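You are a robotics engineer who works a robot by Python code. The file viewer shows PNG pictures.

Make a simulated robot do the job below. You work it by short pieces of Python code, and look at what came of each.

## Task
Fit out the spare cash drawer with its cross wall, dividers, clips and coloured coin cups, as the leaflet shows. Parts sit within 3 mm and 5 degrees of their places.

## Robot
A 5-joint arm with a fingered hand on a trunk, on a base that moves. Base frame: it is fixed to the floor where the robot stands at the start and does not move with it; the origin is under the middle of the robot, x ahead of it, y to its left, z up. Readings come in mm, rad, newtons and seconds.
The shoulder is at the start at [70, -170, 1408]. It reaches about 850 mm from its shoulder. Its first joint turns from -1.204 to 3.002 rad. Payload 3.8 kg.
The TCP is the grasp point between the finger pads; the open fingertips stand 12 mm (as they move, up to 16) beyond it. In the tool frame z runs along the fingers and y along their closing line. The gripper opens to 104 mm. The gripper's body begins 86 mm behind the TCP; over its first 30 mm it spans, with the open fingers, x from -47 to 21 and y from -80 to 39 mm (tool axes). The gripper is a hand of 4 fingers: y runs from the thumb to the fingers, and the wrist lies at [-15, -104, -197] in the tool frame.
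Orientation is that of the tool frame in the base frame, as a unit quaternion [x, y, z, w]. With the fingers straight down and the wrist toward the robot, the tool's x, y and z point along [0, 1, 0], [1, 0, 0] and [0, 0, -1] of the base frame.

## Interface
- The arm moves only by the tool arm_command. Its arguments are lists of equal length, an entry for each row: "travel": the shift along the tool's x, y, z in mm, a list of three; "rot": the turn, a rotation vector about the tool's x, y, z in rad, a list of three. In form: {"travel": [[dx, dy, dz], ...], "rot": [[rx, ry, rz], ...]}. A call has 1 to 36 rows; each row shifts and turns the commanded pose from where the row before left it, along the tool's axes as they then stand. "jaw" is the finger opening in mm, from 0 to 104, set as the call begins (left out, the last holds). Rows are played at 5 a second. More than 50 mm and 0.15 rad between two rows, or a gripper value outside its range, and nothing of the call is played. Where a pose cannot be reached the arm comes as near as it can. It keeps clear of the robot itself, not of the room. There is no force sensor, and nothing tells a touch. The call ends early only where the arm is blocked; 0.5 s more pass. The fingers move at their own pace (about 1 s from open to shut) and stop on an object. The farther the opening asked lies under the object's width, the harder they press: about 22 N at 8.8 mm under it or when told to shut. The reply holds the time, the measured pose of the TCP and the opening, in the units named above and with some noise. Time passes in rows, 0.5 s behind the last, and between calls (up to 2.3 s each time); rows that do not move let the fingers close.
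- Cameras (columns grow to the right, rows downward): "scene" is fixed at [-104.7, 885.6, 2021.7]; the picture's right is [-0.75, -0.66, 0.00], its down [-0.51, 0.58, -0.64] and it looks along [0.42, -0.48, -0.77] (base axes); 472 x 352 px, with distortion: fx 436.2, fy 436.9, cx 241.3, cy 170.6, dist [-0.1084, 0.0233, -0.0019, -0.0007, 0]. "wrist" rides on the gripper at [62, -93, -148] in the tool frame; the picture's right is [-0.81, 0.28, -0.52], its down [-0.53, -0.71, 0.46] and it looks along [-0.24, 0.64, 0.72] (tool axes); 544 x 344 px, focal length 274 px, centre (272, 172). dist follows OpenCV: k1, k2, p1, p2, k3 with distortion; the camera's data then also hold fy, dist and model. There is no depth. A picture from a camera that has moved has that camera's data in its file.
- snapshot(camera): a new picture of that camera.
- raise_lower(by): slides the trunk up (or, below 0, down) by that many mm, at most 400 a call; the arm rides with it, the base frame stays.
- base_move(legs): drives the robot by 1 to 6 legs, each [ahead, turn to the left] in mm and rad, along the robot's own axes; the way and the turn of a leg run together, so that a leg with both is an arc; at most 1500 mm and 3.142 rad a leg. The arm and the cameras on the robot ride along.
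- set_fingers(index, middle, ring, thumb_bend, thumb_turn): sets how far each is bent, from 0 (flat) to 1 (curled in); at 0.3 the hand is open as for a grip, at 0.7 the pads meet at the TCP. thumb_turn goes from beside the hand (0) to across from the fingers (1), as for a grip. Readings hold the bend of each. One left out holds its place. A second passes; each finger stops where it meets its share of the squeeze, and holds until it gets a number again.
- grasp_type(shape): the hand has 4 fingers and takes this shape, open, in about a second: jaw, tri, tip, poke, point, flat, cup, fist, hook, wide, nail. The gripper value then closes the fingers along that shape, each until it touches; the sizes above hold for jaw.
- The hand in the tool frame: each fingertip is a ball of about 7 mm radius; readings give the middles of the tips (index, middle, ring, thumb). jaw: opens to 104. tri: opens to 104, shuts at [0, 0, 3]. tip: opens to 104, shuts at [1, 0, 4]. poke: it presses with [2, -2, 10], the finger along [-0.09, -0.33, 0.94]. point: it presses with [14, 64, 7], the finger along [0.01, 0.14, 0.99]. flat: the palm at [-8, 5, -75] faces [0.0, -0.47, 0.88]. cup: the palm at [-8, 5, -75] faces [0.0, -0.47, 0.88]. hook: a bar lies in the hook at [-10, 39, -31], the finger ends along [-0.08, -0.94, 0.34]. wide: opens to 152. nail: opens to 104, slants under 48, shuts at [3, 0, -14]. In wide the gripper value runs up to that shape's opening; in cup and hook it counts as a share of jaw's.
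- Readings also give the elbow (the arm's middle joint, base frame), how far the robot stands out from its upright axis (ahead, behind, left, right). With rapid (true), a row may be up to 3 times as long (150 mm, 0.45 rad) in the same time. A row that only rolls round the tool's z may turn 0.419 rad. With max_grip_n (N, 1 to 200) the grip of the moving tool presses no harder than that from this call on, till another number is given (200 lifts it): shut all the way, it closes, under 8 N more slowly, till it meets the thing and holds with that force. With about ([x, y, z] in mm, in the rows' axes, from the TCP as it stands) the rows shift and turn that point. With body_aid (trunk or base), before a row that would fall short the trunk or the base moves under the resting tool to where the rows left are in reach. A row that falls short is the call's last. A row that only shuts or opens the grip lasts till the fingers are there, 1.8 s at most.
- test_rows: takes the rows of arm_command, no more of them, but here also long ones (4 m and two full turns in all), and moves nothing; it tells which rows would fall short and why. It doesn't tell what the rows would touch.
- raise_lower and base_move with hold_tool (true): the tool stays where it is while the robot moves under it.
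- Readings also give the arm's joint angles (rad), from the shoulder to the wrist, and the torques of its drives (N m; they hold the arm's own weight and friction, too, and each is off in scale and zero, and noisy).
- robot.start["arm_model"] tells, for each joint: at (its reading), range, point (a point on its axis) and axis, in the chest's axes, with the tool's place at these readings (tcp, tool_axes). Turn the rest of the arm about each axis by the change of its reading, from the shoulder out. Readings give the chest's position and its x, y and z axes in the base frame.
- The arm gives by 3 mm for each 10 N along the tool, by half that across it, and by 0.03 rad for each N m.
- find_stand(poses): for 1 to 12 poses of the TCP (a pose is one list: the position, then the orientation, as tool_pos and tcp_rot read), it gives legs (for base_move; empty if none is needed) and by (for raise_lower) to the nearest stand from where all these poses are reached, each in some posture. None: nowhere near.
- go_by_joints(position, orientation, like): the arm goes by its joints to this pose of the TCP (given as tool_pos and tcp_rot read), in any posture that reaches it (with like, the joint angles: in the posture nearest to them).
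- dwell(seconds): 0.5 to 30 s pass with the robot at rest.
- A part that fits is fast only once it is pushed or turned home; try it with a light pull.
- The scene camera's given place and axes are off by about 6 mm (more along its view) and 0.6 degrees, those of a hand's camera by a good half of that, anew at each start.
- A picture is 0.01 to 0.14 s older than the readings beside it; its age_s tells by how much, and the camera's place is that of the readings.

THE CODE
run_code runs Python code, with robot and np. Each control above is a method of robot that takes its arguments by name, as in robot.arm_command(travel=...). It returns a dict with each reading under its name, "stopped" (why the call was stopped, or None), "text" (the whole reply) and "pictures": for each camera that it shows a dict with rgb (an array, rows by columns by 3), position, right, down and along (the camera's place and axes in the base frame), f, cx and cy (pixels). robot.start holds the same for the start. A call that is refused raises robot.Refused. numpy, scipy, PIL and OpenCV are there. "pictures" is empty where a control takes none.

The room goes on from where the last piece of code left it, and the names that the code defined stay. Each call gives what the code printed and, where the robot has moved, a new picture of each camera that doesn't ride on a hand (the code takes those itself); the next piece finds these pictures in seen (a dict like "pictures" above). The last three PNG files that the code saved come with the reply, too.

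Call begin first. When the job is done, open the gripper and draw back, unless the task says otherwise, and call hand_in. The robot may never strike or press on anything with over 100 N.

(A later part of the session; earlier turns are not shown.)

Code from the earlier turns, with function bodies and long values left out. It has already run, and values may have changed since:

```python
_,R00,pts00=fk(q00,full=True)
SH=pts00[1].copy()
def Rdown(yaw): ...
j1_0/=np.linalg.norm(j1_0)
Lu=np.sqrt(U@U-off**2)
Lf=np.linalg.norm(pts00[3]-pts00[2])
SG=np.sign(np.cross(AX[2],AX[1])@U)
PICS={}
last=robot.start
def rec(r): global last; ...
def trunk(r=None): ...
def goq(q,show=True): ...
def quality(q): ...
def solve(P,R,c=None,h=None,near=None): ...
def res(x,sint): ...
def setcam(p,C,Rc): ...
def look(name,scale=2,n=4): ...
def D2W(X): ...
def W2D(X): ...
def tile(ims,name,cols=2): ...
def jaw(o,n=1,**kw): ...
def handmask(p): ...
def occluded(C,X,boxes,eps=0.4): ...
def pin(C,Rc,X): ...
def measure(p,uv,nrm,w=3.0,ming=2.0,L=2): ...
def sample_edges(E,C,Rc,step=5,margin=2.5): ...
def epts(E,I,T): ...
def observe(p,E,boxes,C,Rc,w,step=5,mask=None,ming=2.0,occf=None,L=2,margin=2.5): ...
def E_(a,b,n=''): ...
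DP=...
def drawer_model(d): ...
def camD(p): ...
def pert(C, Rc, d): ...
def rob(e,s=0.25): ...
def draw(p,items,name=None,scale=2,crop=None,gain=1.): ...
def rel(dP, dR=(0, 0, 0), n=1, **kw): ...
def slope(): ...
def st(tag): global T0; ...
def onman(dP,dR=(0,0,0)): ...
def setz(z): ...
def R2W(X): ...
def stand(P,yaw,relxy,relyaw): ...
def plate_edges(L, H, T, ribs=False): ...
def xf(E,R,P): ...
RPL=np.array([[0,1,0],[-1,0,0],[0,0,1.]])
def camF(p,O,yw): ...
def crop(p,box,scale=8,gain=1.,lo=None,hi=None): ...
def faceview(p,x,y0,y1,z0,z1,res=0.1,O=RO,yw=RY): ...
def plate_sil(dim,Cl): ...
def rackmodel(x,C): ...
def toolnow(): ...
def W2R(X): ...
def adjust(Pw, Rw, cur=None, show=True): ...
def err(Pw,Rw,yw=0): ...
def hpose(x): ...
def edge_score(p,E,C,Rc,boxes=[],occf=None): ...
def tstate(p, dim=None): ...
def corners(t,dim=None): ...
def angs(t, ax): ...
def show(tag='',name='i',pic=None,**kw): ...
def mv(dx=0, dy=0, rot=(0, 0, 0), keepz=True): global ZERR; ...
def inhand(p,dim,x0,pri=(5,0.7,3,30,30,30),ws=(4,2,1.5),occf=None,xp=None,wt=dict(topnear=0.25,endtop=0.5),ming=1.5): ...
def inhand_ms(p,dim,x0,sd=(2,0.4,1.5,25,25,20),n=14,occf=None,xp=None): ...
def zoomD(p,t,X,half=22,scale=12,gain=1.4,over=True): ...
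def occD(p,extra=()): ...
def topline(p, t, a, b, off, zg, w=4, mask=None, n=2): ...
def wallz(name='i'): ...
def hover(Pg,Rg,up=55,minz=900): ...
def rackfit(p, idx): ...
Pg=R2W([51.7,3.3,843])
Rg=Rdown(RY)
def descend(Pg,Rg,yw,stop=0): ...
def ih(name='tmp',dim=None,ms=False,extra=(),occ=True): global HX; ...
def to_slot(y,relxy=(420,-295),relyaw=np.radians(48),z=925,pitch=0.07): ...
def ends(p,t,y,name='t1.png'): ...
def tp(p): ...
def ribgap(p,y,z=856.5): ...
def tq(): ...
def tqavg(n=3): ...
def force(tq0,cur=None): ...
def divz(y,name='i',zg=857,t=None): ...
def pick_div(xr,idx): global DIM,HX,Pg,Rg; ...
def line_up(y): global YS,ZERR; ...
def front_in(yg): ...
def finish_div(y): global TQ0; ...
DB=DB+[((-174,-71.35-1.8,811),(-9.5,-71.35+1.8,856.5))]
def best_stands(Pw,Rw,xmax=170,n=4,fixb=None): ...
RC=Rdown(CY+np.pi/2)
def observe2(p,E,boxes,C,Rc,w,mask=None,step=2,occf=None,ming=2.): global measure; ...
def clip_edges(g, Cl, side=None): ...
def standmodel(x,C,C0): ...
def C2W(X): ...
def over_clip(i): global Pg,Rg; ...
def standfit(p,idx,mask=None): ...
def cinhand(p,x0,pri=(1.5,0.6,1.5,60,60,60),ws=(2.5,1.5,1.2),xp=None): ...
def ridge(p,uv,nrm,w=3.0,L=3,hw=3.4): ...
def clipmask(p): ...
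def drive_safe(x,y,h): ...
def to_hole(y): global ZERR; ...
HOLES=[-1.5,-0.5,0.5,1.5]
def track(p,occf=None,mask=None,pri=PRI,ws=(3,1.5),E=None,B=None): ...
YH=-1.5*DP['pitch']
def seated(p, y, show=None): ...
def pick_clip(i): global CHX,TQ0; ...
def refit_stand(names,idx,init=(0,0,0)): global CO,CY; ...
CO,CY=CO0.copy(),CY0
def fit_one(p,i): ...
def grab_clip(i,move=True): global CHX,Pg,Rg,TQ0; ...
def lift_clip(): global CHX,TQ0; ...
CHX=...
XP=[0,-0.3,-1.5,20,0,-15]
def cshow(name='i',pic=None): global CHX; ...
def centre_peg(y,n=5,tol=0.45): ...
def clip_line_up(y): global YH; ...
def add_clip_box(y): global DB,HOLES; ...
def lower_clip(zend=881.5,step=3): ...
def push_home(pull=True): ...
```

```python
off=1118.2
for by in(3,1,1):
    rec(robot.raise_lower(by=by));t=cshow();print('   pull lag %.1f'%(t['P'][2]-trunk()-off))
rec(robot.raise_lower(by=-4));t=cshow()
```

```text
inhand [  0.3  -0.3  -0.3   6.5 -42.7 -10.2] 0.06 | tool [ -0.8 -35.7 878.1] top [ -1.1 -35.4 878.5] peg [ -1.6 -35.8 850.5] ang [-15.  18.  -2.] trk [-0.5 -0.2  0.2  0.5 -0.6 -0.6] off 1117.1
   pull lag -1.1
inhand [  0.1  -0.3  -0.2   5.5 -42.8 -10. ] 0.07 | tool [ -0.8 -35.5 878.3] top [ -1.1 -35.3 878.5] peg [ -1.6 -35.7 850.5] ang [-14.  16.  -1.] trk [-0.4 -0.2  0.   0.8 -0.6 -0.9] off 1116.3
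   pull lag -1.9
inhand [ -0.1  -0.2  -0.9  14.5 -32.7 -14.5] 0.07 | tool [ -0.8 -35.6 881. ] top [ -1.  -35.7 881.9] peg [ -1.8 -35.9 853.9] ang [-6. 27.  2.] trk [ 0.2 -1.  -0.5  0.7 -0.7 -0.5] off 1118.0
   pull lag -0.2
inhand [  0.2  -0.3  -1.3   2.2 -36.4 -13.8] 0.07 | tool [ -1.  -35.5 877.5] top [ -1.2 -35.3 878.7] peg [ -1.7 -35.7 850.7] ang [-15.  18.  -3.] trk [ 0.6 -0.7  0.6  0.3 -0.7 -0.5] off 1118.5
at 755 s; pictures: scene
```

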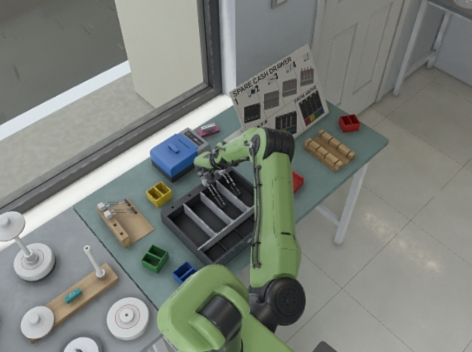

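```python
def push_home(off,ztop=None):
    for i in range(8):
        rec(robot.raise_lower(by=-2));t=cshow();lag=t['P'][2]-trunk()-off;print('   lag %.1f'%lag)
        if lag>3.2:break
    rec(robot.raise_lower(by=round(lag)+1));t=cshow();z0=t['Pp'][2];n=0
    for i in range(3):
        lag=t['P'][2]-trunk()-off
        if lag<-0.8:break
        rec(robot.raise_lower(by=1));n+=1;t=cshow()
    lag=t['P'][2]-trunk()-off;print('   pull lag %.1f, top rose %.1f'%(lag,t['Pp'][2]-z0))
    ok=lag<-0.8 and t['Pp'][2]<879.3
    rec(robot.raise_lower(by=-3));t=cshow();return ok
ok=push_home(1118.2);print(ok)
def release_clip(name):
    jaw(24);rec(robot.raise_lower(by=3));jaw(36);rec(robot.raise_lower(by=32));p=look(name,0);x,it=seated(p,YH);draw(p,it,'t1.png',4,crop=(130,160,400,344),gain=1.2)
if ok: release_clip('k3')
```

```text
inhand [  0.1  -0.4  -1.3   8.  -38.8 -14.1] 0.06 | tool [ -0.5 -35.6 876.8] top [ -0.8 -35.5 878.1] peg [ -1.4 -35.9 850.1] ang [-15.  19.  -2.] trk [ 0.7 -0.2  0.4  0.7 -0.7 -0.5] off 1119.8
   lag 1.6
inhand [ -0.   -0.3  -1.8  14.6 -33.7 -15.7] 0.06 | tool [ -0.4 -35.5 876.2] top [ -0.7 -35.6 878. ] peg [ -1.4 -36.  850. ] ang [-13.  26.  -4.] trk [ 0.9  0.1  0.5  0.3 -0.7  0.1] off 1121.2
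   lag 3.0
inhand [  0.   -0.4  -1.9  22.5 -34.2 -11.8] 0.09 | tool [ -0.1 -35.7 875.9] top [ -0.4 -35.7 877.8] peg [ -1.3 -36.  849.9] ang [-12.  31.  -5.] trk [ 0.8 -0.2 -0.1  0.7 -0.7 -0.2] off 1122.9
   lag 4.7
inhand [ -0.2  -0.3  -1.2   6.  -42.  -10.8] 0.09 | tool [ -0.7 -35.2 877.3] top [ -0.9 -35.4 878.5] peg [ -1.4 -35.8 850.5] ang [-16.  19.  -3.] trk [-0.2 -0.6  0.5  0.3 -0.6 -0.4] off 1118.3
inhand [  0.1  -0.4  -1.    0.4 -41.9 -11.8] 0.07 | tool [ -0.8 -35.4 877.9] top [ -1.2 -35.3 878.9] peg [ -1.5 -35.7 850.9] ang [-14.  13.  -1.] trk [ 0.4 -0.2  0.   0.4 -0.6 -0.3] off 1117.9
inhand [  0.1  -0.4  -0.4   4.8 -40.2 -11.2] 0.08 | tool [ -0.7 -35.5 878.2] top [ -1.1 -35.4 878.7] peg [ -1.6 -35.7 850.7] ang [-12.  16.  -1.] trk [ 0.3 -0.2 -0.3  0.2 -0.6 -0.2] off 1117.2
   pull lag -1.0, top rose 0.2
inhand [  0.3  -0.2  -1.5   0.4 -40.7 -14.1] 0.08 | tool [ -0.7 -35.7 876.9] top [ -0.9 -35.4 878.3] peg [ -1.2 -35.9 850.3] ang [-18.  12.  -1.] trk [ 0.2  0.1  0.1  0.8 -0.7 -0.5] off 1118.9
True
jaw 24 -> 21.5 [0.6, 0.99, 1.0, 0.61, 1.0] [[-1.0, 19.4, 4.1], [-7.9, -3.1, -56.9], [-25.4, -6.8, -63.1], [0.3, -20.2, 2.7]] None
jaw 36 -> 36.7 [0.55, 0.93, 0.95, 0.56, 1.0] [[0.4, 26.3, 4.2], [-9.0, -4.5, -48.7], [-24.8, -7.5, -56.6], [-0.3, -26.4, 2.3]] None
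clip at y -35.7: top [  0.2 -35.8 877.6] tilt [-0. 33.  1.] sd [ 0.7  0.4  1.1 10.8 28.1  6.8] 102
at 768 s; pictures: scene, t1.png
```

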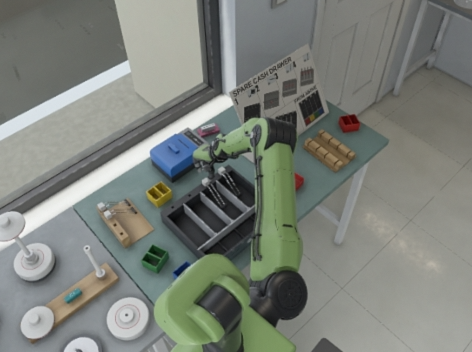

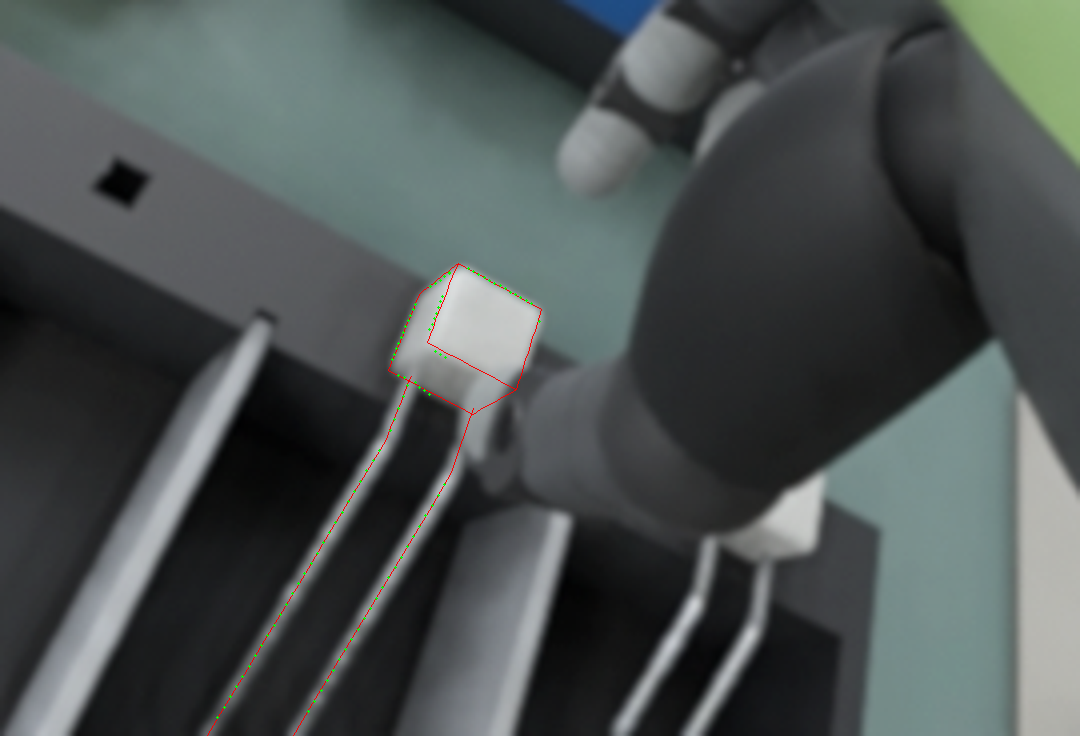

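```python
add_clip_box(YH)
def go_stand(i):
    setz(1480);jaw(36)
    q,z=solve(C2W([42*i,0,950]),RC,np.array([140,330,0.]),1.05);goq(q,False)
    drive_safe(140,330,1.05)
def grab_clip(i,zg=871.0):
    global Pg,Rg
    Rg=Rdown(CY+np.pi/2+0.005)
    hover(C2W([42*i+2+10,0,871]),Rg,up=30,minz=895)
    p=look('c3',0);x=fit_one(p,i);draw(p,p['it'],'t2.png',4,crop=(150,170,440,344))
    Pg=C2W([x[0]+0.2,x[1],zg]);Rg=Rdown(CY+np.pi/2+x[2]/1000)
    adjust(Pg,Rg);descend(Pg,Rg,CY,stop=10)
    e,a=descend(Pg,Rg,CY)
    if e[2]<-0.5: rec(robot.raise_lower(by=1));e,a=err(Pg,Rg,CY)
    p=look('c4',0);a=crop(p,(225,180,325,290),4.5,lo=0,hi=220)
    jaw(24);assert last['opening']<27
    jaw(0,n=8,max_grip_n=12);p=look('c5',0);h=cinhand(p,[0,-0.3,-1.5,0,0,0],ws=(3.5,2,1.5));print('in stand',h['x'].round(1),h['peg'].round(1),last['opening'])
    tile([a,crop(p,(225,180,325,290),4.5,lo=0,hi=220)],'t3.png')
    assert 12<last['opening']<21
def lift_clip():
    global CHX
    x=[0,-0.3,-1.5,0,0,0]
    for by in(5,15,30):
        rec(robot.raise_lower(by=by));p=look('c6',0);h=cinhand(p,x,ws=(3.5,2,1.5),xp=[0,-0.3,-1.5,0,0,0]);x=h['x'];print('lifted',by,x.round(1),h['peg'].round(1),last['opening'])
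        assert x[2]<0.8
    CHX=x;crop(p,(195,170,335,344),4,lo=0,hi=220).save('t1.png')
go_stand(2);grab_clip(2);lift_clip()
```

```text
jaw 36 -> 36.8 [0.55, 0.93, 0.95, 0.56, 1.0] [[0.4, 26.3, 4.2], [-8.3, -4.4, -47.2], [-24.8, -7.5, -56.6], [-0.3, -26.4, 2.3]] None
Traceback (most recent call last):
  File "code107", line 28, in <module>
    go_stand(2);grab_clip(2);lift_clip()
    ~~~~~~~~^^^
  File "code107", line 5, in go_stand
    q,z=solve(C2W([42*i,0,950]),RC,np.array([140,330,0.]),1.05);goq(q,False)
    ^^^
TypeError: cannot unpack non-iterable NoneType object
at 772 s; pictures: scene
```

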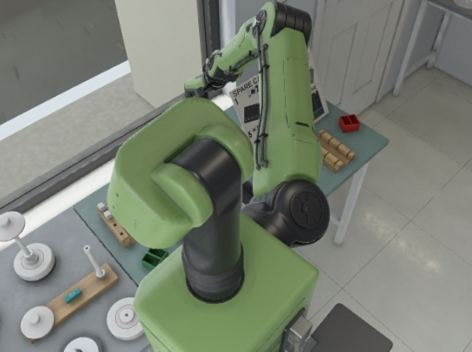

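```python
off=float((pts00[2]-SH)@j1_0);print(off,Lu,Lf,SG)
go_stand(2);grab_clip(2);lift_clip()
```

```text
-29.623014454858158 339.4884637430369 284.99863157566216 1.0
jaw 36 -> 36.8 [0.55, 0.93, 0.95, 0.56, 1.0] [[0.4, 26.3, 4.2], [-8.3, -4.4, -47.2], [-24.8, -7.5, -56.6], [-0.3, -26.4, 2.3]] None
legs [[0.0, 1.56], [-552.39, 0.0], [0.0, -0.65]] -> [ 21.4 181.9   0.9] None
in [139.3   329.6     1.047] None
q [-0.79  2.18  1.58  0.3   1.86] 1172 {'leaf': 277, 'low': 876} {'leaf': 258, 'low': 846}
t 790.7 stop None tcp [762.0, 582.0, 900.7] rot [0.052, 0.999, 0.0, 0.001] open 36.8 q [-0.789  2.183  1.574  0.298  1.862] chest [138.7, 328.8, 1171.0] base [139.8, 329.9, 1.05]
clip 2 [ 85.78  -0.59 -22.49] 133 4.7
adjust [-10.     0.59 -10.15] [  0.5   0.2 -28.6] None
err [-0.1 -0.2 19.3] [-1.  -2.6 -0.6] trunk -236.0
err [-0.3 -0.4 10.1] [-0.5  0.8 -0.6] trunk -245.0
err [-0.5 -0.5  9.8] [-0.5  0.8 -0.6] trunk -245.0
err [-0.4 -0.5  0.5] [-1.3 -1.2  0.3] trunk -255.0
jaw 24 -> 23.2 [0.59, 0.93, 0.95, 0.61, 1.0] [[-0.4, 20.4, 4.3], [-8.3, -4.4, -47.2], [-25.5, -6.7, -54.7], [-0.3, -20.8, 3.4]] None
jaw 0 -> 14.9 [0.65, 1.0, 1.0, 0.64, 1.0] [[1.8, 13.2, 3.8], [-7.8, -2.5, -57.5], [-25.3, -4.8, -66.4], [0.1, -13.9, 2.3]] None
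in stand [  0.   -0.6  -1.8  35.4 -15.2 -37.9] [-0.4 -1.6 26.2] 14.9
lifted 5 [ -0.1  -0.6  -1.8  36.5  -6.1 -39.1] [-0.3 -1.6 26.2] 14.9
lifted 15 [  0.1  -0.8  -2.   31.8 -13.9 -36.1] [-0.3 -1.7 26. ] 14.9
lifted 30 [ -0.2  -0.2  -1.1  45.8 -10.  -35.2] [-0.5 -1.5 26.9] 14.9
at 806 s; pictures: scene, t2.png, t3.png, t1.png
```

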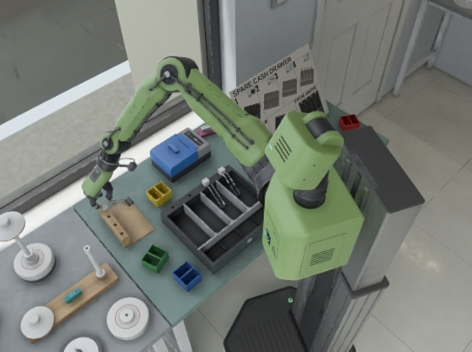

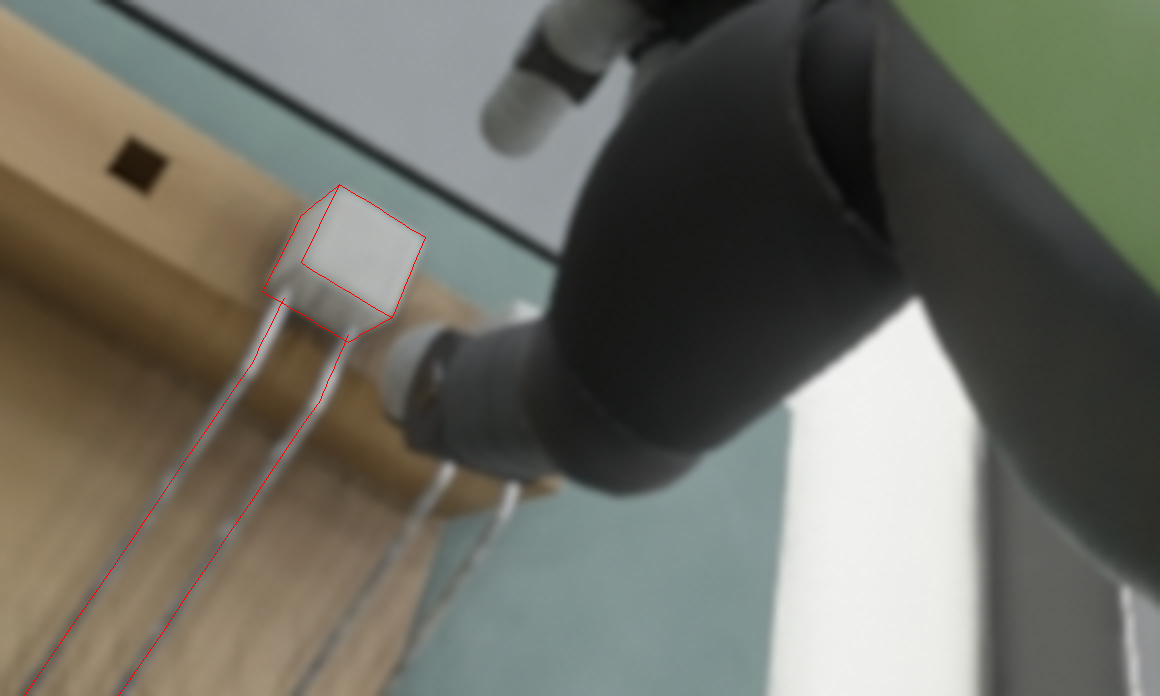

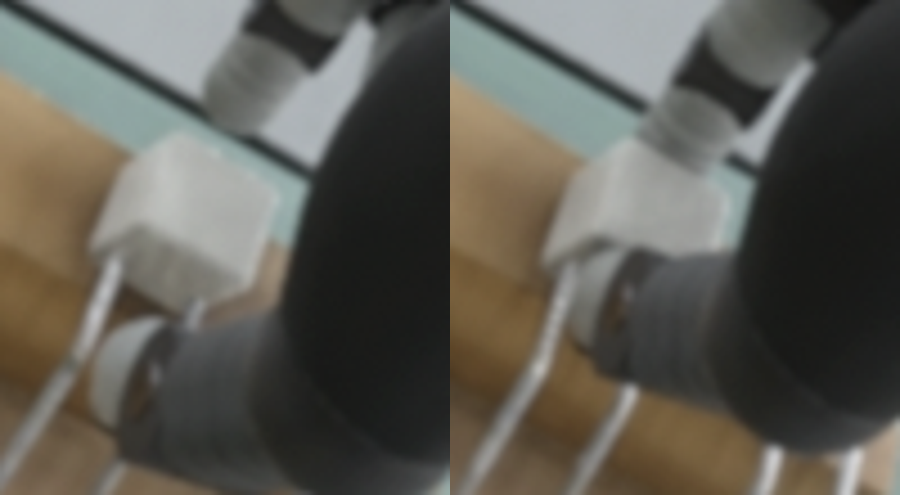

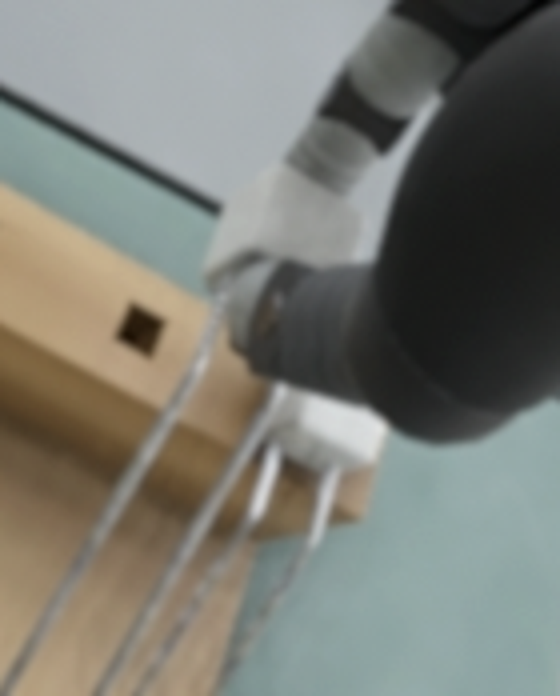

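```python
def centre_peg(y,n=5,tol=0.45):
    t=cshow()
    for i in range(n):
        e=np.array([-1.1,y-0.1])-t['peg'][:2]
        if np.abs(e).max()<tol:break
        mv(e[0]*0.8,e[1]*0.8);t=cshow()
    return t
def clip_line_up(y):
    global YH
    YH=y;t=cshow();a=angs(t,RPL)
    mv(-1.1-t['peg'][0],YH-t['peg'][1],(-(a[0]+8),-(a[1]-12)*0.7,-a[2]*0.7));t=cshow()
    rec(robot.raise_lower(by=-round(t['Pp'][2]-894)));t=cshow();a=angs(t,RPL)
    if abs(a[2])>20: mv(0,0,(0,0,-a[2]*0.7))
    t=centre_peg(YH);return t
to_hole(0.5*DP['pitch']);t=clip_line_up(0.5*DP['pitch']);ZOFF=t['P'][2]-trunk();t=lower_clip()
draw(PICS['i'],[('pts',t['uv'],(255,0,0))],'t1.png',2.4,gain=1.2)
```

```text
[ 31.8 796.7   0. ] [-0.98  2.35  1.45  0.05  2.42] 1239 [ -0.86   0.27 -12.06   0.04   0.03   0.06   0.17] {'leaf': 241, 'low': 850}
back [ 20.    179.4     0.898] None
legs [[0.0, 0.65], [617.43, 0.0], [0.0, -1.55]] -> [ 25.7   785.8     0.007] None
t 825.8 stop None tcp [614.7, 345.4, 944.3] rot [0.737, 0.676, 0.001, 0.0] open 13.3 q [-0.981  2.367  1.459  0.037  2.445] chest [27.5, 785.4, 1238.6] base [30.2, 787.6, 0.005]
inhand [  0.3  -0.2  -1.5 -17.3  -5.1 -46.9] 0.09 | tool [  0.6  35.4 944.1] top [  0.4  35.7 945.6] peg [  0.8  35.7 917.6] ang [ -2. -16.  47.] trk [-0.2  0.9  0.5  0.7 -0.2  0.3] off 1113.1
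inhand [  0.3  -0.2  -1.4 -15.2  -5.2 -46. ] 0.1 | tool [ -1.8  35.6 944.3] top [ -1.9  35.9 945.6] peg [ -1.9  35.7 917.6] ang [-8.  1. 14.] trk [ 0.7 -0.2  0.2 -0.1 -0.6  0.6] off 1096.3
inhand [  0.3  -0.1  -1.4   8.8  -2.2 -40.2] 0.13 | tool [ -1.8  35.2 892.6] top [ -1.9  35.5 894. ] peg [ -2.6  35.4 866. ] ang [-7. 27.  6.] trk [-0.5 -0.5 -0.2  0.9 -0.3 -0. ] off 1096.6
inhand [  0.3  -0.1  -1.3   8.7  -2.1 -40.3] 0.13 | tool [ -1.8  35.2 892.7] top [ -1.8  35.5 894.1] peg [ -2.6  35.3 866.1] ang [-7. 27.  6.] trk [-0.5 -0.4 -0.2  1.  -0.3  0. ] off 1096.7
inhand [ 0.5 -0.2 -1.7 16.  -4.8 75.3] 0.07 | tool [  0.1  35.7 892.3] top [ -0.   36.2 894. ] peg [ -1.1  35.8 866. ] ang [ -14.   36. -111.] trk [ 0.1 -0.1  0.5  0.7 -0.4  0.3] off 1097.3
inhand [ -0.2  -0.2  -1.6  24.7 -10.    8.5] 0.09 | tool [ -0.2  35.8 889.4] top [ -0.3  35.6 891. ] peg [ -1.5  35.2 863. ] ang [-16.  43. -44.] trk [ 0.1 -0.   0.9  0.5 -0.4  0.5] off 1097.4
inhand [-0.3 -0.2 -1.5 14.3  6.5  4.2] 0.09 | tool [ -0.4  35.6 886.7] top [ -0.6  35.4 888.3] peg [ -1.5  35.4 860.3] ang [  1.  33. -38.] trk [ 0.2 -0.8  0.1  1.2 -0.4 -0.5] off 1097.7
inhand [ -0.8  -0.1  -1.5  13.   25.1 -47. ] 0.08 | tool [ -0.5  35.6 883.1] top [ -0.6  34.8 884.6] peg [ -1.5  35.3 856.6] ang [20. 31. 13.] trk [-0.3 -0.3  0.7  0.5 -0.3  0.7] off 1097.1
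inhand [ -1.   -0.   -1.4   8.4  22.3 -65.4] 0.08 | tool [ -0.5  35.9 880.5] top [ -0.5  34.9 881.9] peg [ -1.2  35.4 854. ] ang [19. 25. 32.] trk [-0.4 -0.8  0.6  0.6 -0.4  0.2] off 1097.5
at 838 s; pictures: scene, t1.png
```

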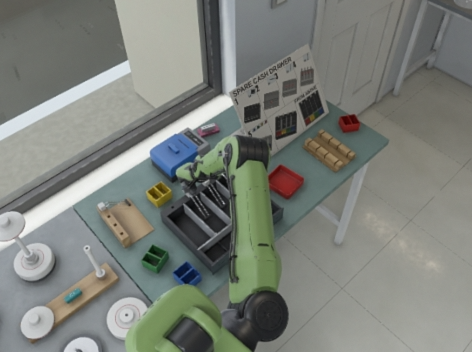

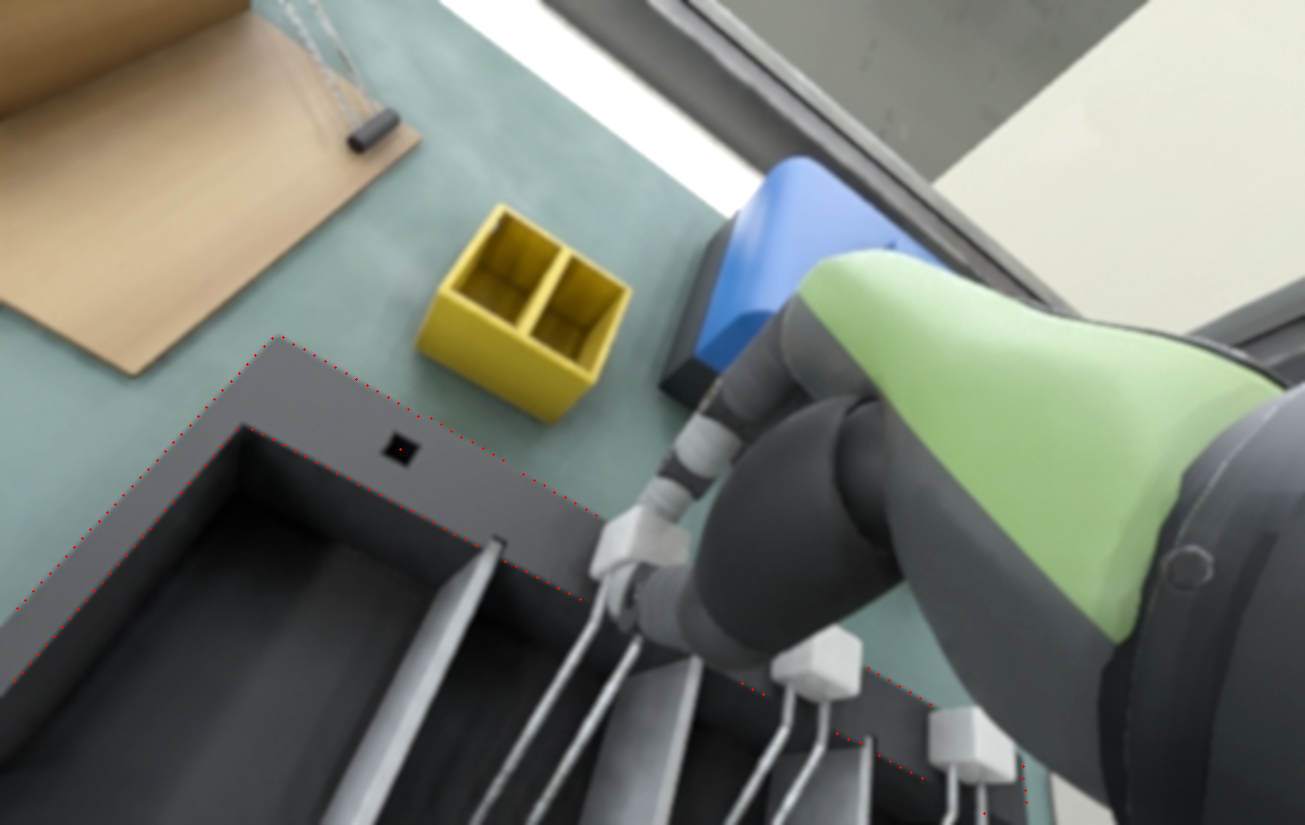

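```python
def square_clip(n=3):
    t=cshow()
    for i in range(n):
        a=angs(t,RPL);e=np.array([-0.9,YH+0.1])-t['Pp'][:2]
        if abs(a[2])<12 and np.abs(e).max()<0.6:break
        mv(e[0]*(abs(e[0])>0.4),e[1]*(abs(e[1])>0.4),(0,0,-np.clip(a[2],-25,25)*(abs(a[2])>10)));t=cshow()
    return t
t=square_clip();ZOFF=t['P'][2]-trunk()
ok=push_home(ZOFF);print(ok)
if ok: release_clip('k4')
```

```text
inhand [ -0.7  -0.2  -1.4  14.4  13.1 -41.8] 0.11 | tool [ -0.5  35.8 880.5] top [ -0.7  35.1 881.9] peg [ -1.6  35.4 853.9] ang [10. 32.  9.] trk [-0.4 -0.8  0.7  0.7 -0.4  0.2] off 1097.5
inhand [ -0.6  -0.3  -1.5  21.6 -10.2 -42.9] 0.08 | tool [ -0.1  36.2 880.4] top [ -0.3  35.7 882. ] peg [ -1.4  35.3 854. ] ang [-14.  40.   9.] trk [ 0.3 -0.3  0.5  0.8 -0.4  0.7] off 1097.4
inhand [ -0.6  -0.1  -1.4  20.8 -14.7 -43.4] 0.07 | tool [ -0.5  36.5 880.2] top [ -0.6  35.9 881.7] peg [ -1.7  35.4 853.7] ang [-18.  39.  10.] trk [ 0.3 -0.4  0.6  0.9 -0.5  0.8] off 1097.2
inhand [ -0.7  -0.1  -1.4  13.5  -9.2 -42.5] 0.07 | tool [ -0.6  36.3 878.1] top [ -0.7  35.7 879.5] peg [ -1.6  35.3 851.5] ang [-15.  32.   8.] trk [-0.2 -0.2  0.8  0.8 -0.3  0.3] off 1097.1
   lag -0.1
inhand [ -0.7  -0.3  -1.5   4.6 -10.2 -39.7] 0.06 | tool [ -0.6  36.5 877. ] top [ -0.9  35.8 878.5] peg [ -1.5  35.4 850.5] ang [-15.  22.   6.] trk [ 0.7 -0.4  0.4  1.2 -0.5  1. ] off 1098.0
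   lag 0.7
inhand [ -0.7  -0.4  -1.4  21.1 -10.8 -34.4] 0.05 | tool [ -0.2  36.2 876.8] top [ -0.6  35.6 878.2] peg [ -1.6  35.2 850.2] ang [-14.  34.   3.] trk [ 0.3 -0.1  0.   1.  -0.4  0.7] off 1099.8
   lag 2.5
inhand [ -0.6  -0.3  -1.7  25.6  -7.5 -33.9] 0.05 | tool [  0.2  36.3 875.9] top [ -0.1  35.7 877.6] peg [ -1.2  35.3 849.6] ang [-13.  39.   1.] trk [-0.  -0.4  1.   0.8 -0.4  0.4] off 1100.9
   lag 3.7
inhand [ -0.7  -0.4  -1.2  13.5 -10.9 -35.5] 0.07 | tool [ -0.2  36.4 876.9] top [ -0.6  35.7 878.1] peg [ -1.4  35.4 850.1] ang [-13.  29.   5.] trk [-0.1 -0.8  0.5  0.7 -0.4  0.5] off 1096.9
inhand [ -0.5  -0.4  -0.9  16.9 -10.7 -33.4] 0.08 | tool [ -0.2  36.2 877.3] top [ -0.6  35.7 878.2] peg [ -1.5  35.4 850.2] ang [-11.  32.   3.] trk [-0.1 -0.8  0.3  0.9 -0.4  0.1] off 1096.3
   pull lag -1.0, top rose 0.1
inhand [ -0.6  -0.5  -1.4   9.1 -10.8 -38. ] 0.07 | tool [ -0.2  36.3 876.6] top [ -0.6  35.7 878. ] peg [ -1.3  35.3 850. ] ang [-15.  24.   5.] trk [ 0.1 -0.3  0.8  0.7 -0.4  0.6] off 1098.6
True
jaw 24 -> 22.9 [0.61, 1.0, 1.0, 0.6, 1.0] [[1.2, 17.9, 4.1], [-7.8, -2.5, -57.5], [-25.3, -4.8, -66.4], [0.6, -20.2, 2.8]] None
jaw 36 -> 35.9 [0.56, 0.94, 0.96, 0.55, 1.0] [[0.9, 24.7, 4.6], [-8.6, -4.3, -47.9], [-24.0, -6.5, -55.4], [0.2, -24.6, 3.3]] None
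clip at y 35.7: top [  0.1  35.5 877.7] tilt [ 1. 35. 10.] sd [ 0.6  0.4  1.  11.  26.   7. ] 108
at 853 s; pictures: scene, t1.png
```

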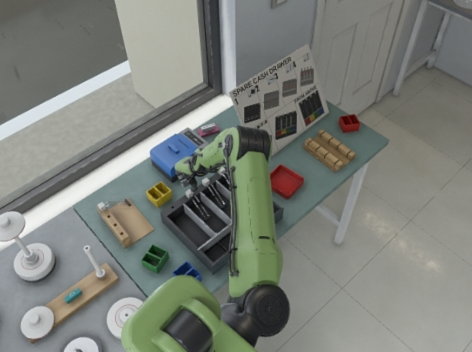

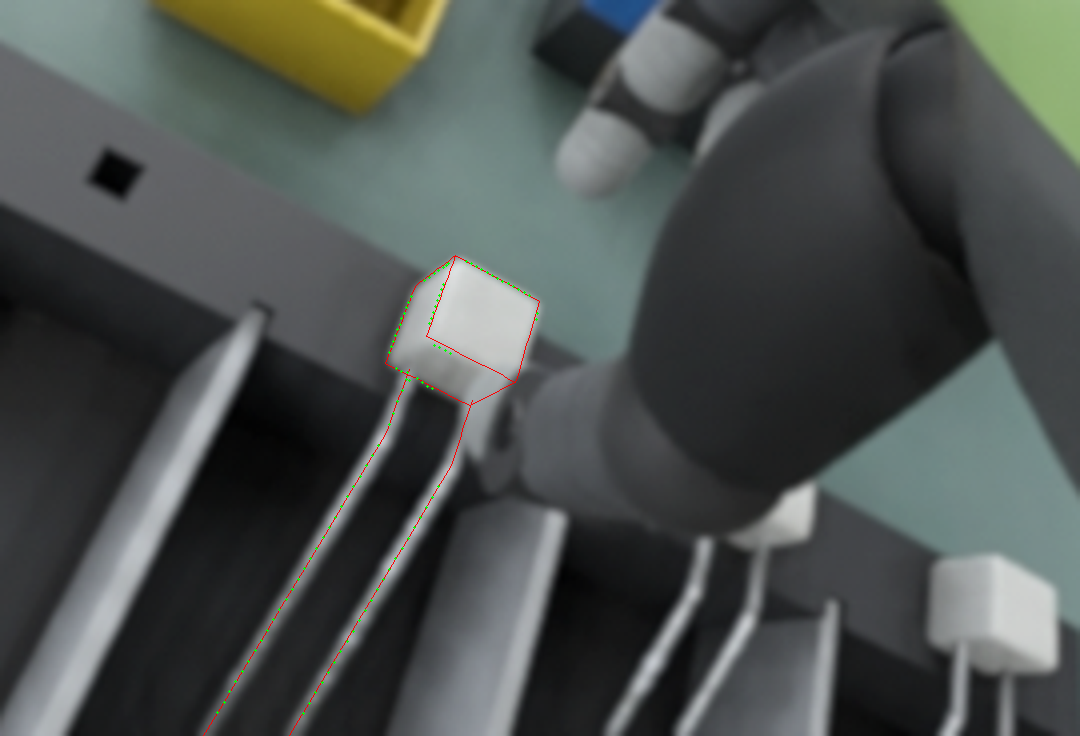

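```python
add_clip_box(YH)
sb=(152,335,1.08)
q,z=solve(C2W([128,0,871]),RC,np.array([sb[0],sb[1],0.]),sb[2]);print(q,z,np.round(quality(q),2))
setz(1480);goq(q,False);drive_safe(*sb)
def grab_clip(i,zg=871.0):
    global Pg,Rg
    Rg=Rdown(CY+np.pi/2-0.015)
    hover(C2W([42*i+2+3,0,871]),Rg,up=32,minz=895)
    p=look('c3',0);x=fit_one(p,i);draw(p,p['it'],'t2.png',4,crop=(150,170,440,344))
    Pg=C2W([x[0]+0.2,x[1],zg]);Rg=Rdown(CY+np.pi/2+x[2]/1000)
    adjust(Pg,Rg);descend(Pg,Rg,CY,stop=10)
    e,a=descend(Pg,Rg,CY)
    if e[2]<-0.5: rec(robot.raise_lower(by=1));e,a=err(Pg,Rg,CY)
    p=look('c4',0);a=crop(p,(225,180,325,290),4.5,lo=0,hi=220)
    jaw(24);assert last['opening']<27
    jaw(0,n=8,max_grip_n=12);p=look('c5',0);h=cinhand(p,[0,-0.3,-1.5,0,0,0],ws=(3.5,2,1.5));print('in stand',h['x'].round(1),h['peg'].round(1),last['opening'])
    tile([a,crop(p,(225,180,325,290),4.5,lo=0,hi=220)],'t3.png')
    assert 12<last['opening']<21
grab_clip(3);lift_clip()
```

```text
[-0.823  2.102  1.493  0.347  1.801] 1160.6084843880433 [-1.36  0.17 -6.32  0.03  0.03  0.05  0.33]
legs [[0.0, 1.55], [-617.1, 0.0], [0.0, -0.66]] -> [ 18.    174.7     0.896] None
in [146.7   337.3     1.079] None
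q [-0.83  2.1   1.47  0.35  1.82] 1192 {'leaf': 277, 'low': 878} {'leaf': 258, 'low': 846}
t 874.5 stop None tcp [799.0, 579.2, 903.3] rot [0.065, 0.998, -0.002, 0.0] open 36.4 q [-0.829  2.105  1.471  0.349  1.824] chest [147.8, 337.4, 1192.2] base [150.1, 337.0, 1.082]
clip 3 [127.51  -2.3  -25.11] 104 4.8
adjust [-4.33 -2.91 -7.1 ] [ 3.6 -1.1 -6.1] None
err [-1.2 -0.4 24.8] [-1.7  0.6  6. ] trunk -216.0
adjust [1.25 0.23 0.61] [ 1.6 -0.7 -6. ] None
err [ 0.9 -0.7 25.7] [10.5  2.1 -1.9] trunk -216.0
err [ 0.3 -0.2 10.1] [ 9.7  2.8 -1.5] trunk -232.0
err [ 0.8 -0.2  8.9] [ 9.6  2.3 -1.9] trunk -232.0
adjust [-0.7   0.29 -1.73] [-9.8 -1.3  1.9] None
err [0.1 1.  7.6] [-4.   0.4 -1.2] trunk -232.0
err [-0.3  0.1 -0.1] [-2.5  2.1 -0.6] trunk -240.0
jaw 24 -> 24.8 [0.65, 0.94, 0.96, 0.61, 1.0] [[0.8, 15.3, 3.0], [-8.9, -4.2, -47.3], [-24.5, -7.3, -57.0], [1.2, -16.2, 2.3]] None
jaw 0 -> 18.2 [0.66, 1.0, 1.0, 0.63, 1.0] [[1.4, 12.8, 2.9], [-7.1, -2.6, -58.6], [-24.9, -5.1, -66.0], [0.1, -14.0, 1.7]] None
in stand [  0.7  -0.8  -1.8  65.9 -26.9 -30.9] [-0.1 -2.6 26.1] 18.2
lifted 5 [  0.5  -0.8  -1.7  86.9 -22.3 -21.6] [-0.1 -3.2 26.2] 18.2
lifted 15 [  0.6  -1.   -2.   89.  -28.6 -16.3] [-0.2 -3.4 25.9] 18.2
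lifted 30 [  0.7  -0.3  -1.  104.8 -46.  -14.4] [-0.6 -3.2 26.8] 18.2
at 892 s; pictures: scene, t2.png, t3.png, t1.png
```

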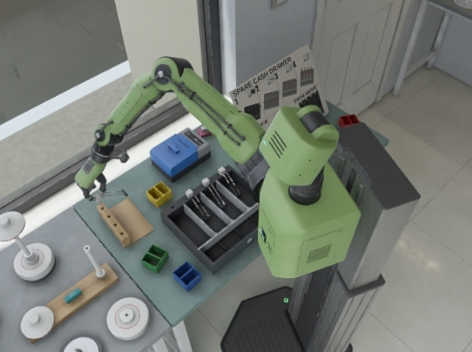

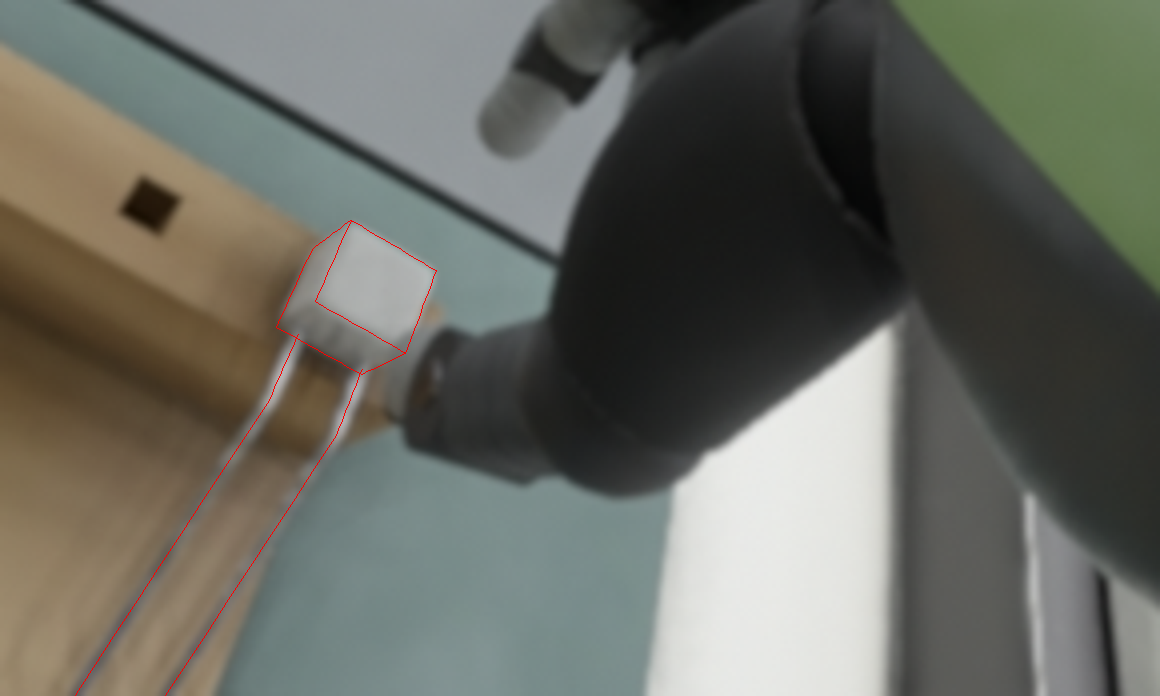

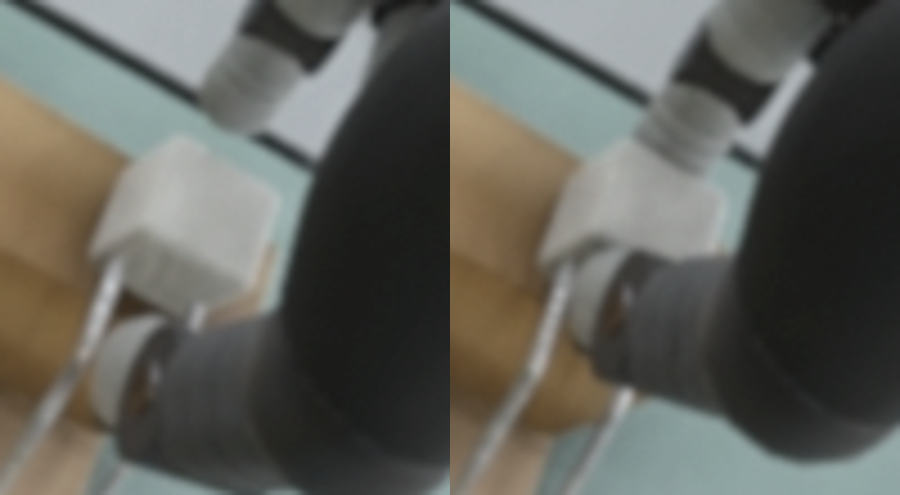

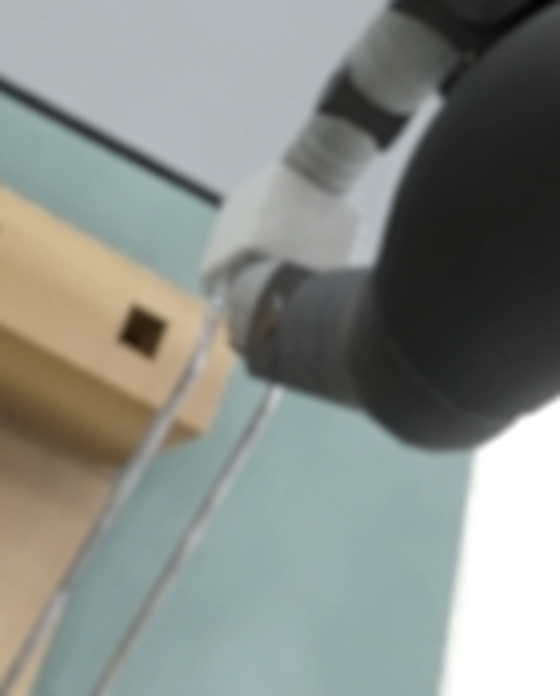

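```python
to_hole(1.5*DP['pitch']);t=clip_line_up(1.5*DP['pitch'])
draw(PICS['i'],[('pts',t['uv'],(255,0,0)),('pts',PICS['i']['ih']['uv'],(0,255,0))],'t1.png',2.4,gain=1.2)
```

```text
[ 35.4 867.8   0. ] [-0.98  2.36  1.44  0.06  2.43] 1236 [ -0.87   0.28 -12.36   0.04   0.03   0.06   0.17] {'leaf': 312, 'low': 850}
back [ 22.3   177.7     0.901] None
legs [[0.0, 0.65], [690.21, 0.0], [0.0, -1.55]] -> [ 27.2   862.7     0.006] None
t 912.5 stop None tcp [620.9, 418.1, 945.7] rot [0.736, 0.676, 0.001, -0.002] open 17.9 q [-0.983  2.372  1.422  0.075  2.447] chest [28.1, 863.2, 1233.7] base [25.7, 863.4, 0.006]
inhand [ -0.6  -0.7  -0.5 -10.8 -19.3 -24. ] 0.08 | tool [  0.8 106.3 945.9] top [  0.1 105.7 946.4] peg [  0.4 105.2 918.4] ang [-16. -10.  27.] trk [ 0.6 -0.6  0.5 -0.5 -0.4  0.5] off 1120.9
inhand [ -0.7  -0.8  -0.5 -10.3 -18.3 -24.2] 0.09 | tool [ -0.4 108.9 946.1] top [ -1.1 108.3 946.6] peg [ -1.  108.1 918.6] ang [-8. -3.  9.] trk [-0.3  0.2  0.   0.   0.  -0.2] off 1114.1
inhand [ -0.6  -0.6  -0.5   8.6 -20.8 -17.5] 0.07 | tool [ -1.4 108.6 892.9] top [ -2.  108.  893.4] peg [ -2.6 107.7 865.4] ang [-10.  23.   1.] trk [ 0.1 -0.2  0.3 -0.2 -0.2  0.5] off 1113.9
inhand [ -0.6  -0.6  -0.5   8.6 -20.8 -17.5] 0.07 | tool [ -1.4 108.6 892.9] top [ -2.  107.9 893.4] peg [ -2.6 107.6 865.4] ang [-10.  23.   1.] trk [ 0.1 -0.2  0.3 -0.2 -0.2  0.4] off 1113.9
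inhand [ -0.6  -0.6  -0.5   8.6 -21.  -17.5] 0.07 | tool [  0.1 108.2 892.5] top [ -0.6 107.5 892.9] peg [ -1.2 107.2 865. ] ang [-12.  24.  -0.] trk [ 0.3 -0.   0.3 -0.  -0.2 -0. ] off 1114.5
at 919 s; pictures: scene, t1.png
```

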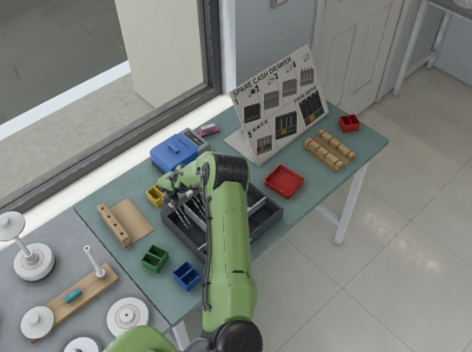

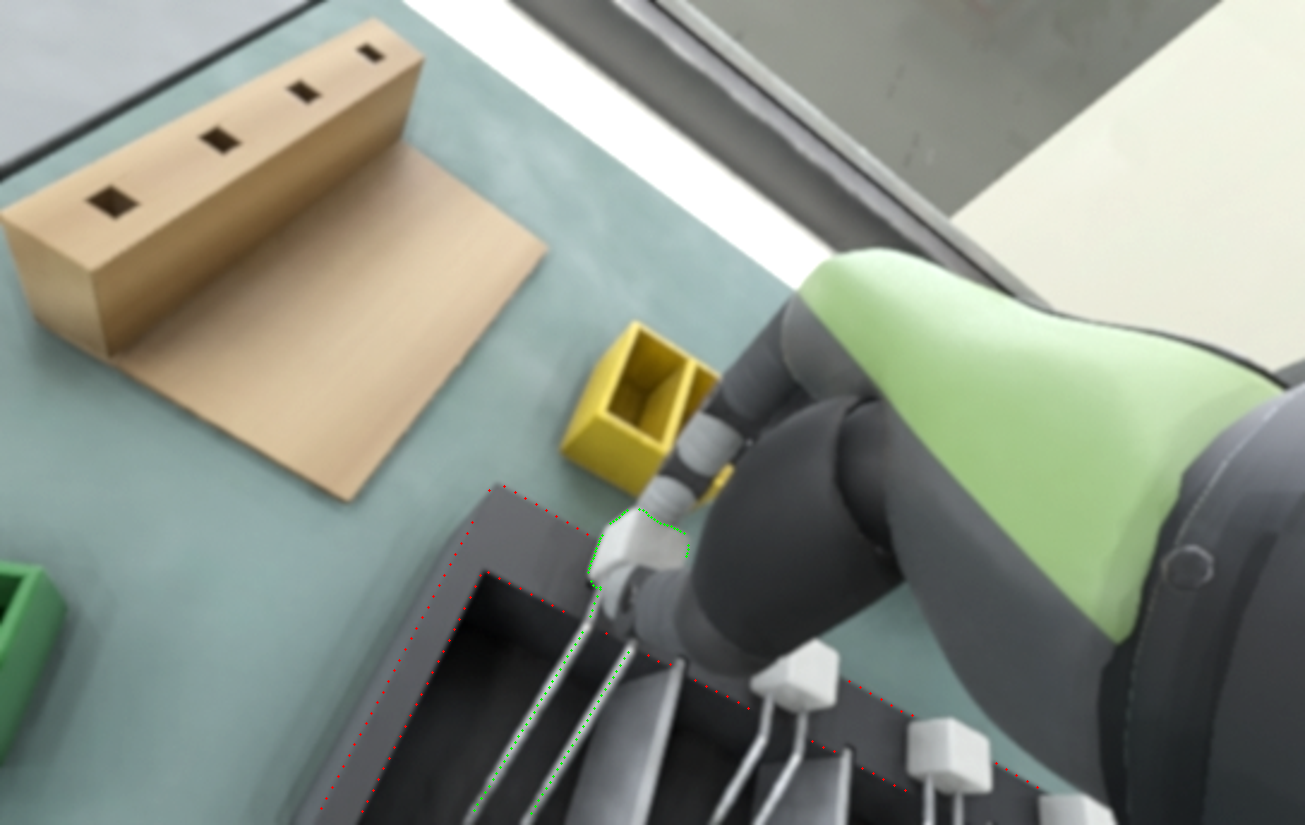

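```python
t=lower_clip()
if t['Pp'][2]<883:
    t=square_clip();ZOFF=t['P'][2]-trunk();ok=push_home(ZOFF);print(ok)
    if ok: release_clip('k5')
else: draw(PICS['i'],[],'t1.png',5,crop=(170,170,380,344),gain=1.2)
```

```text
inhand [ -0.6  -0.6  -0.5   7.9 -21.5 -17.7] 0.07 | tool [  0.1 108.2 889.2] top [ -0.5 107.5 889.7] peg [ -1.1 107.2 861.7] ang [-11.  22.   1.] trk [ 0.1 -0.9  0.5 -0.4 -0.2  0.7] off 1114.2
inhand [ -0.7  -0.7  -0.5  21.8 -19.6 -16.6] 0.06 | tool [  0.5 108.2 886.8] top [ -0.2 107.5 887.3] peg [ -1.2 107.3 859.3] ang [-9. 35.  0.] trk [ 0.5 -0.3  0.5 -0.2 -0.2  0.4] off 1114.8
inhand [ -0.6  -0.6  -0.6  11.1 -21.  -19.1] 0.06 | tool [  0.4 107.9 883.4] top [ -0.3 107.3 884. ] peg [ -1.  106.9 856. ] ang [-13.  27.   1.] trk [ 0.8 -0.1  0.6 -0.2 -0.3  0.4] off 1114.4
inhand [ -0.7  -0.7  -0.5  12.9 -24.  -18. ] 0.06 | tool [  0.3 107.9 881.9] top [ -0.4 107.3 882.4] peg [ -1.1 106.9 854.4] ang [-14.  27.   1.] trk [ 0.1 -0.   0.2 -0.  -0.2 -0. ] off 1114.9
inhand [ -0.7  -0.6  -0.6  10.9 -19.1 -18.2] 0.07 | tool [  0.3 107.8 880.5] top [ -0.3 107.1 881. ] peg [ -1.  106.8 853. ] ang [-10.  26.   1.] trk [-0.7 -0.  -0.1  0.1 -0.1 -0.3] off 1114.5
inhand [ -0.7  -0.7  -0.6  10.4 -18.6 -18.4] 0.08 | tool [  0.3 107.7 880.5] top [ -0.3 107.1 881.1] peg [ -1.  106.8 853.1] ang [-10.  25.   1.] trk [-0.7 -0.  -0.1  0.1 -0.1 -0.3] off 1114.5
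inhand [ -0.7  -0.7  -0.5  17.1 -18.  -17.7] 0.08 | tool [  0.4 108.1 879.3] top [ -0.3 107.4 879.8] peg [ -1.2 107.2 851.8] ang [-7. 31.  1.] trk [ 0.3 -0.1  0.3  0.1 -0.2 -0.2] off 1115.3
   lag 0.7
inhand [ -0.7  -0.7  -0.6  13.1 -23.1 -18.2] 0.07 | tool [  0.7 107.7 876.4] top [  0.  107.1 877. ] peg [ -0.8 106.7 849. ] ang [-13.  28.   1.] trk [ 0.6  0.   0.5  0.1 -0.3 -0.2] off 1114.4
   lag -0.1
inhand [ -0.7  -0.8  -0.8  29.7 -21.8 -13.4] 0.05 | tool [  0.5 108.  876.8] top [ -0.3 107.3 877.6] peg [ -1.4 107.  849.7] ang [-10.  42.  -3.] trk [ 0.8 -1.   0.8 -0.2 -0.2  0.6] off 1116.8
   lag 2.3
inhand [ -0.9  -0.8  -0.9  36.7 -18.  -15.5] 0.06 | tool [  1.  108.1 876.1] top [  0.2 107.1 877. ] peg [ -1.2 106.9 849. ] ang [-10.  49.  -3.] trk [ 0.5 -0.6  0.6 -0.  -0.2  0.3] off 1118.1
   lag 3.5
inhand [ -0.9  -1.   -0.1  24.9 -22.6 -14.9] 0.06 | tool [  0.7 108.2 877.4] top [ -0.3 107.3 877.6] peg [ -1.4 107.  849.6] ang [-11.  39.  -1.] trk [-0.2 -0.2  0.2  0.1 -0.1 -0.2] off 1114.4
inhand [ -0.7  -1.1   0.3  25.8 -23.3 -13.5] 0.05 | tool [  0.4 108.  878.4] top [ -0.6 107.4 878.1] peg [ -1.7 107.1 850.1] ang [-9. 39. -1.] trk [ 0.3 -0.3  0.3 -0.1 -0.2  0.2] off 1114.4
inhand [ -0.1  -1.    0.5  21.2 -26.6 -15.8] 0.05 | tool [  0.4 107.5 878.6] top [ -0.6 107.4 878. ] peg [ -1.5 107.1 850. ] ang [-12.  34.   1.] trk [ 0.1 -0.   0.2  0.1 -0.2 -0.3] off 1113.6
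   pull lag -1.0, top rose 0.4
inhand [ -0.8  -1.    0.2  25.6 -24.7 -15.2] 0.06 | tool [  0.8 108.1 877.9] top [ -0.3 107.3 877.6] peg [ -1.3 107.  849.6] ang [-13.  37.  -3.] trk [-0.1 -0.4  0.2 -0.1 -0.1  0.3] off 1115.9
True
jaw 24 -> 20.4 [0.63, 1.0, 1.0, 0.63, 1.0] [[0.8, 16.0, 4.1], [-7.1, -2.6, -58.6], [-24.9, -5.1, -66.0], [0.8, -19.0, 3.2]] None
jaw 36 -> 35.4 [0.56, 0.93, 0.95, 0.57, 1.0] [[-0.3, 24.7, 4.2], [-9.3, -4.4, -46.6], [-25.4, -7.2, -56.2], [1.1, -24.9, 2.9]] None
clip at y 107.0: top [  0.7 107.1 877. ] tilt [ 1. 51.  0.] sd [ 0.7  0.4  1.1 11.2 27.8  6.8] 105
at 940 s; pictures: scene, t1.png
```

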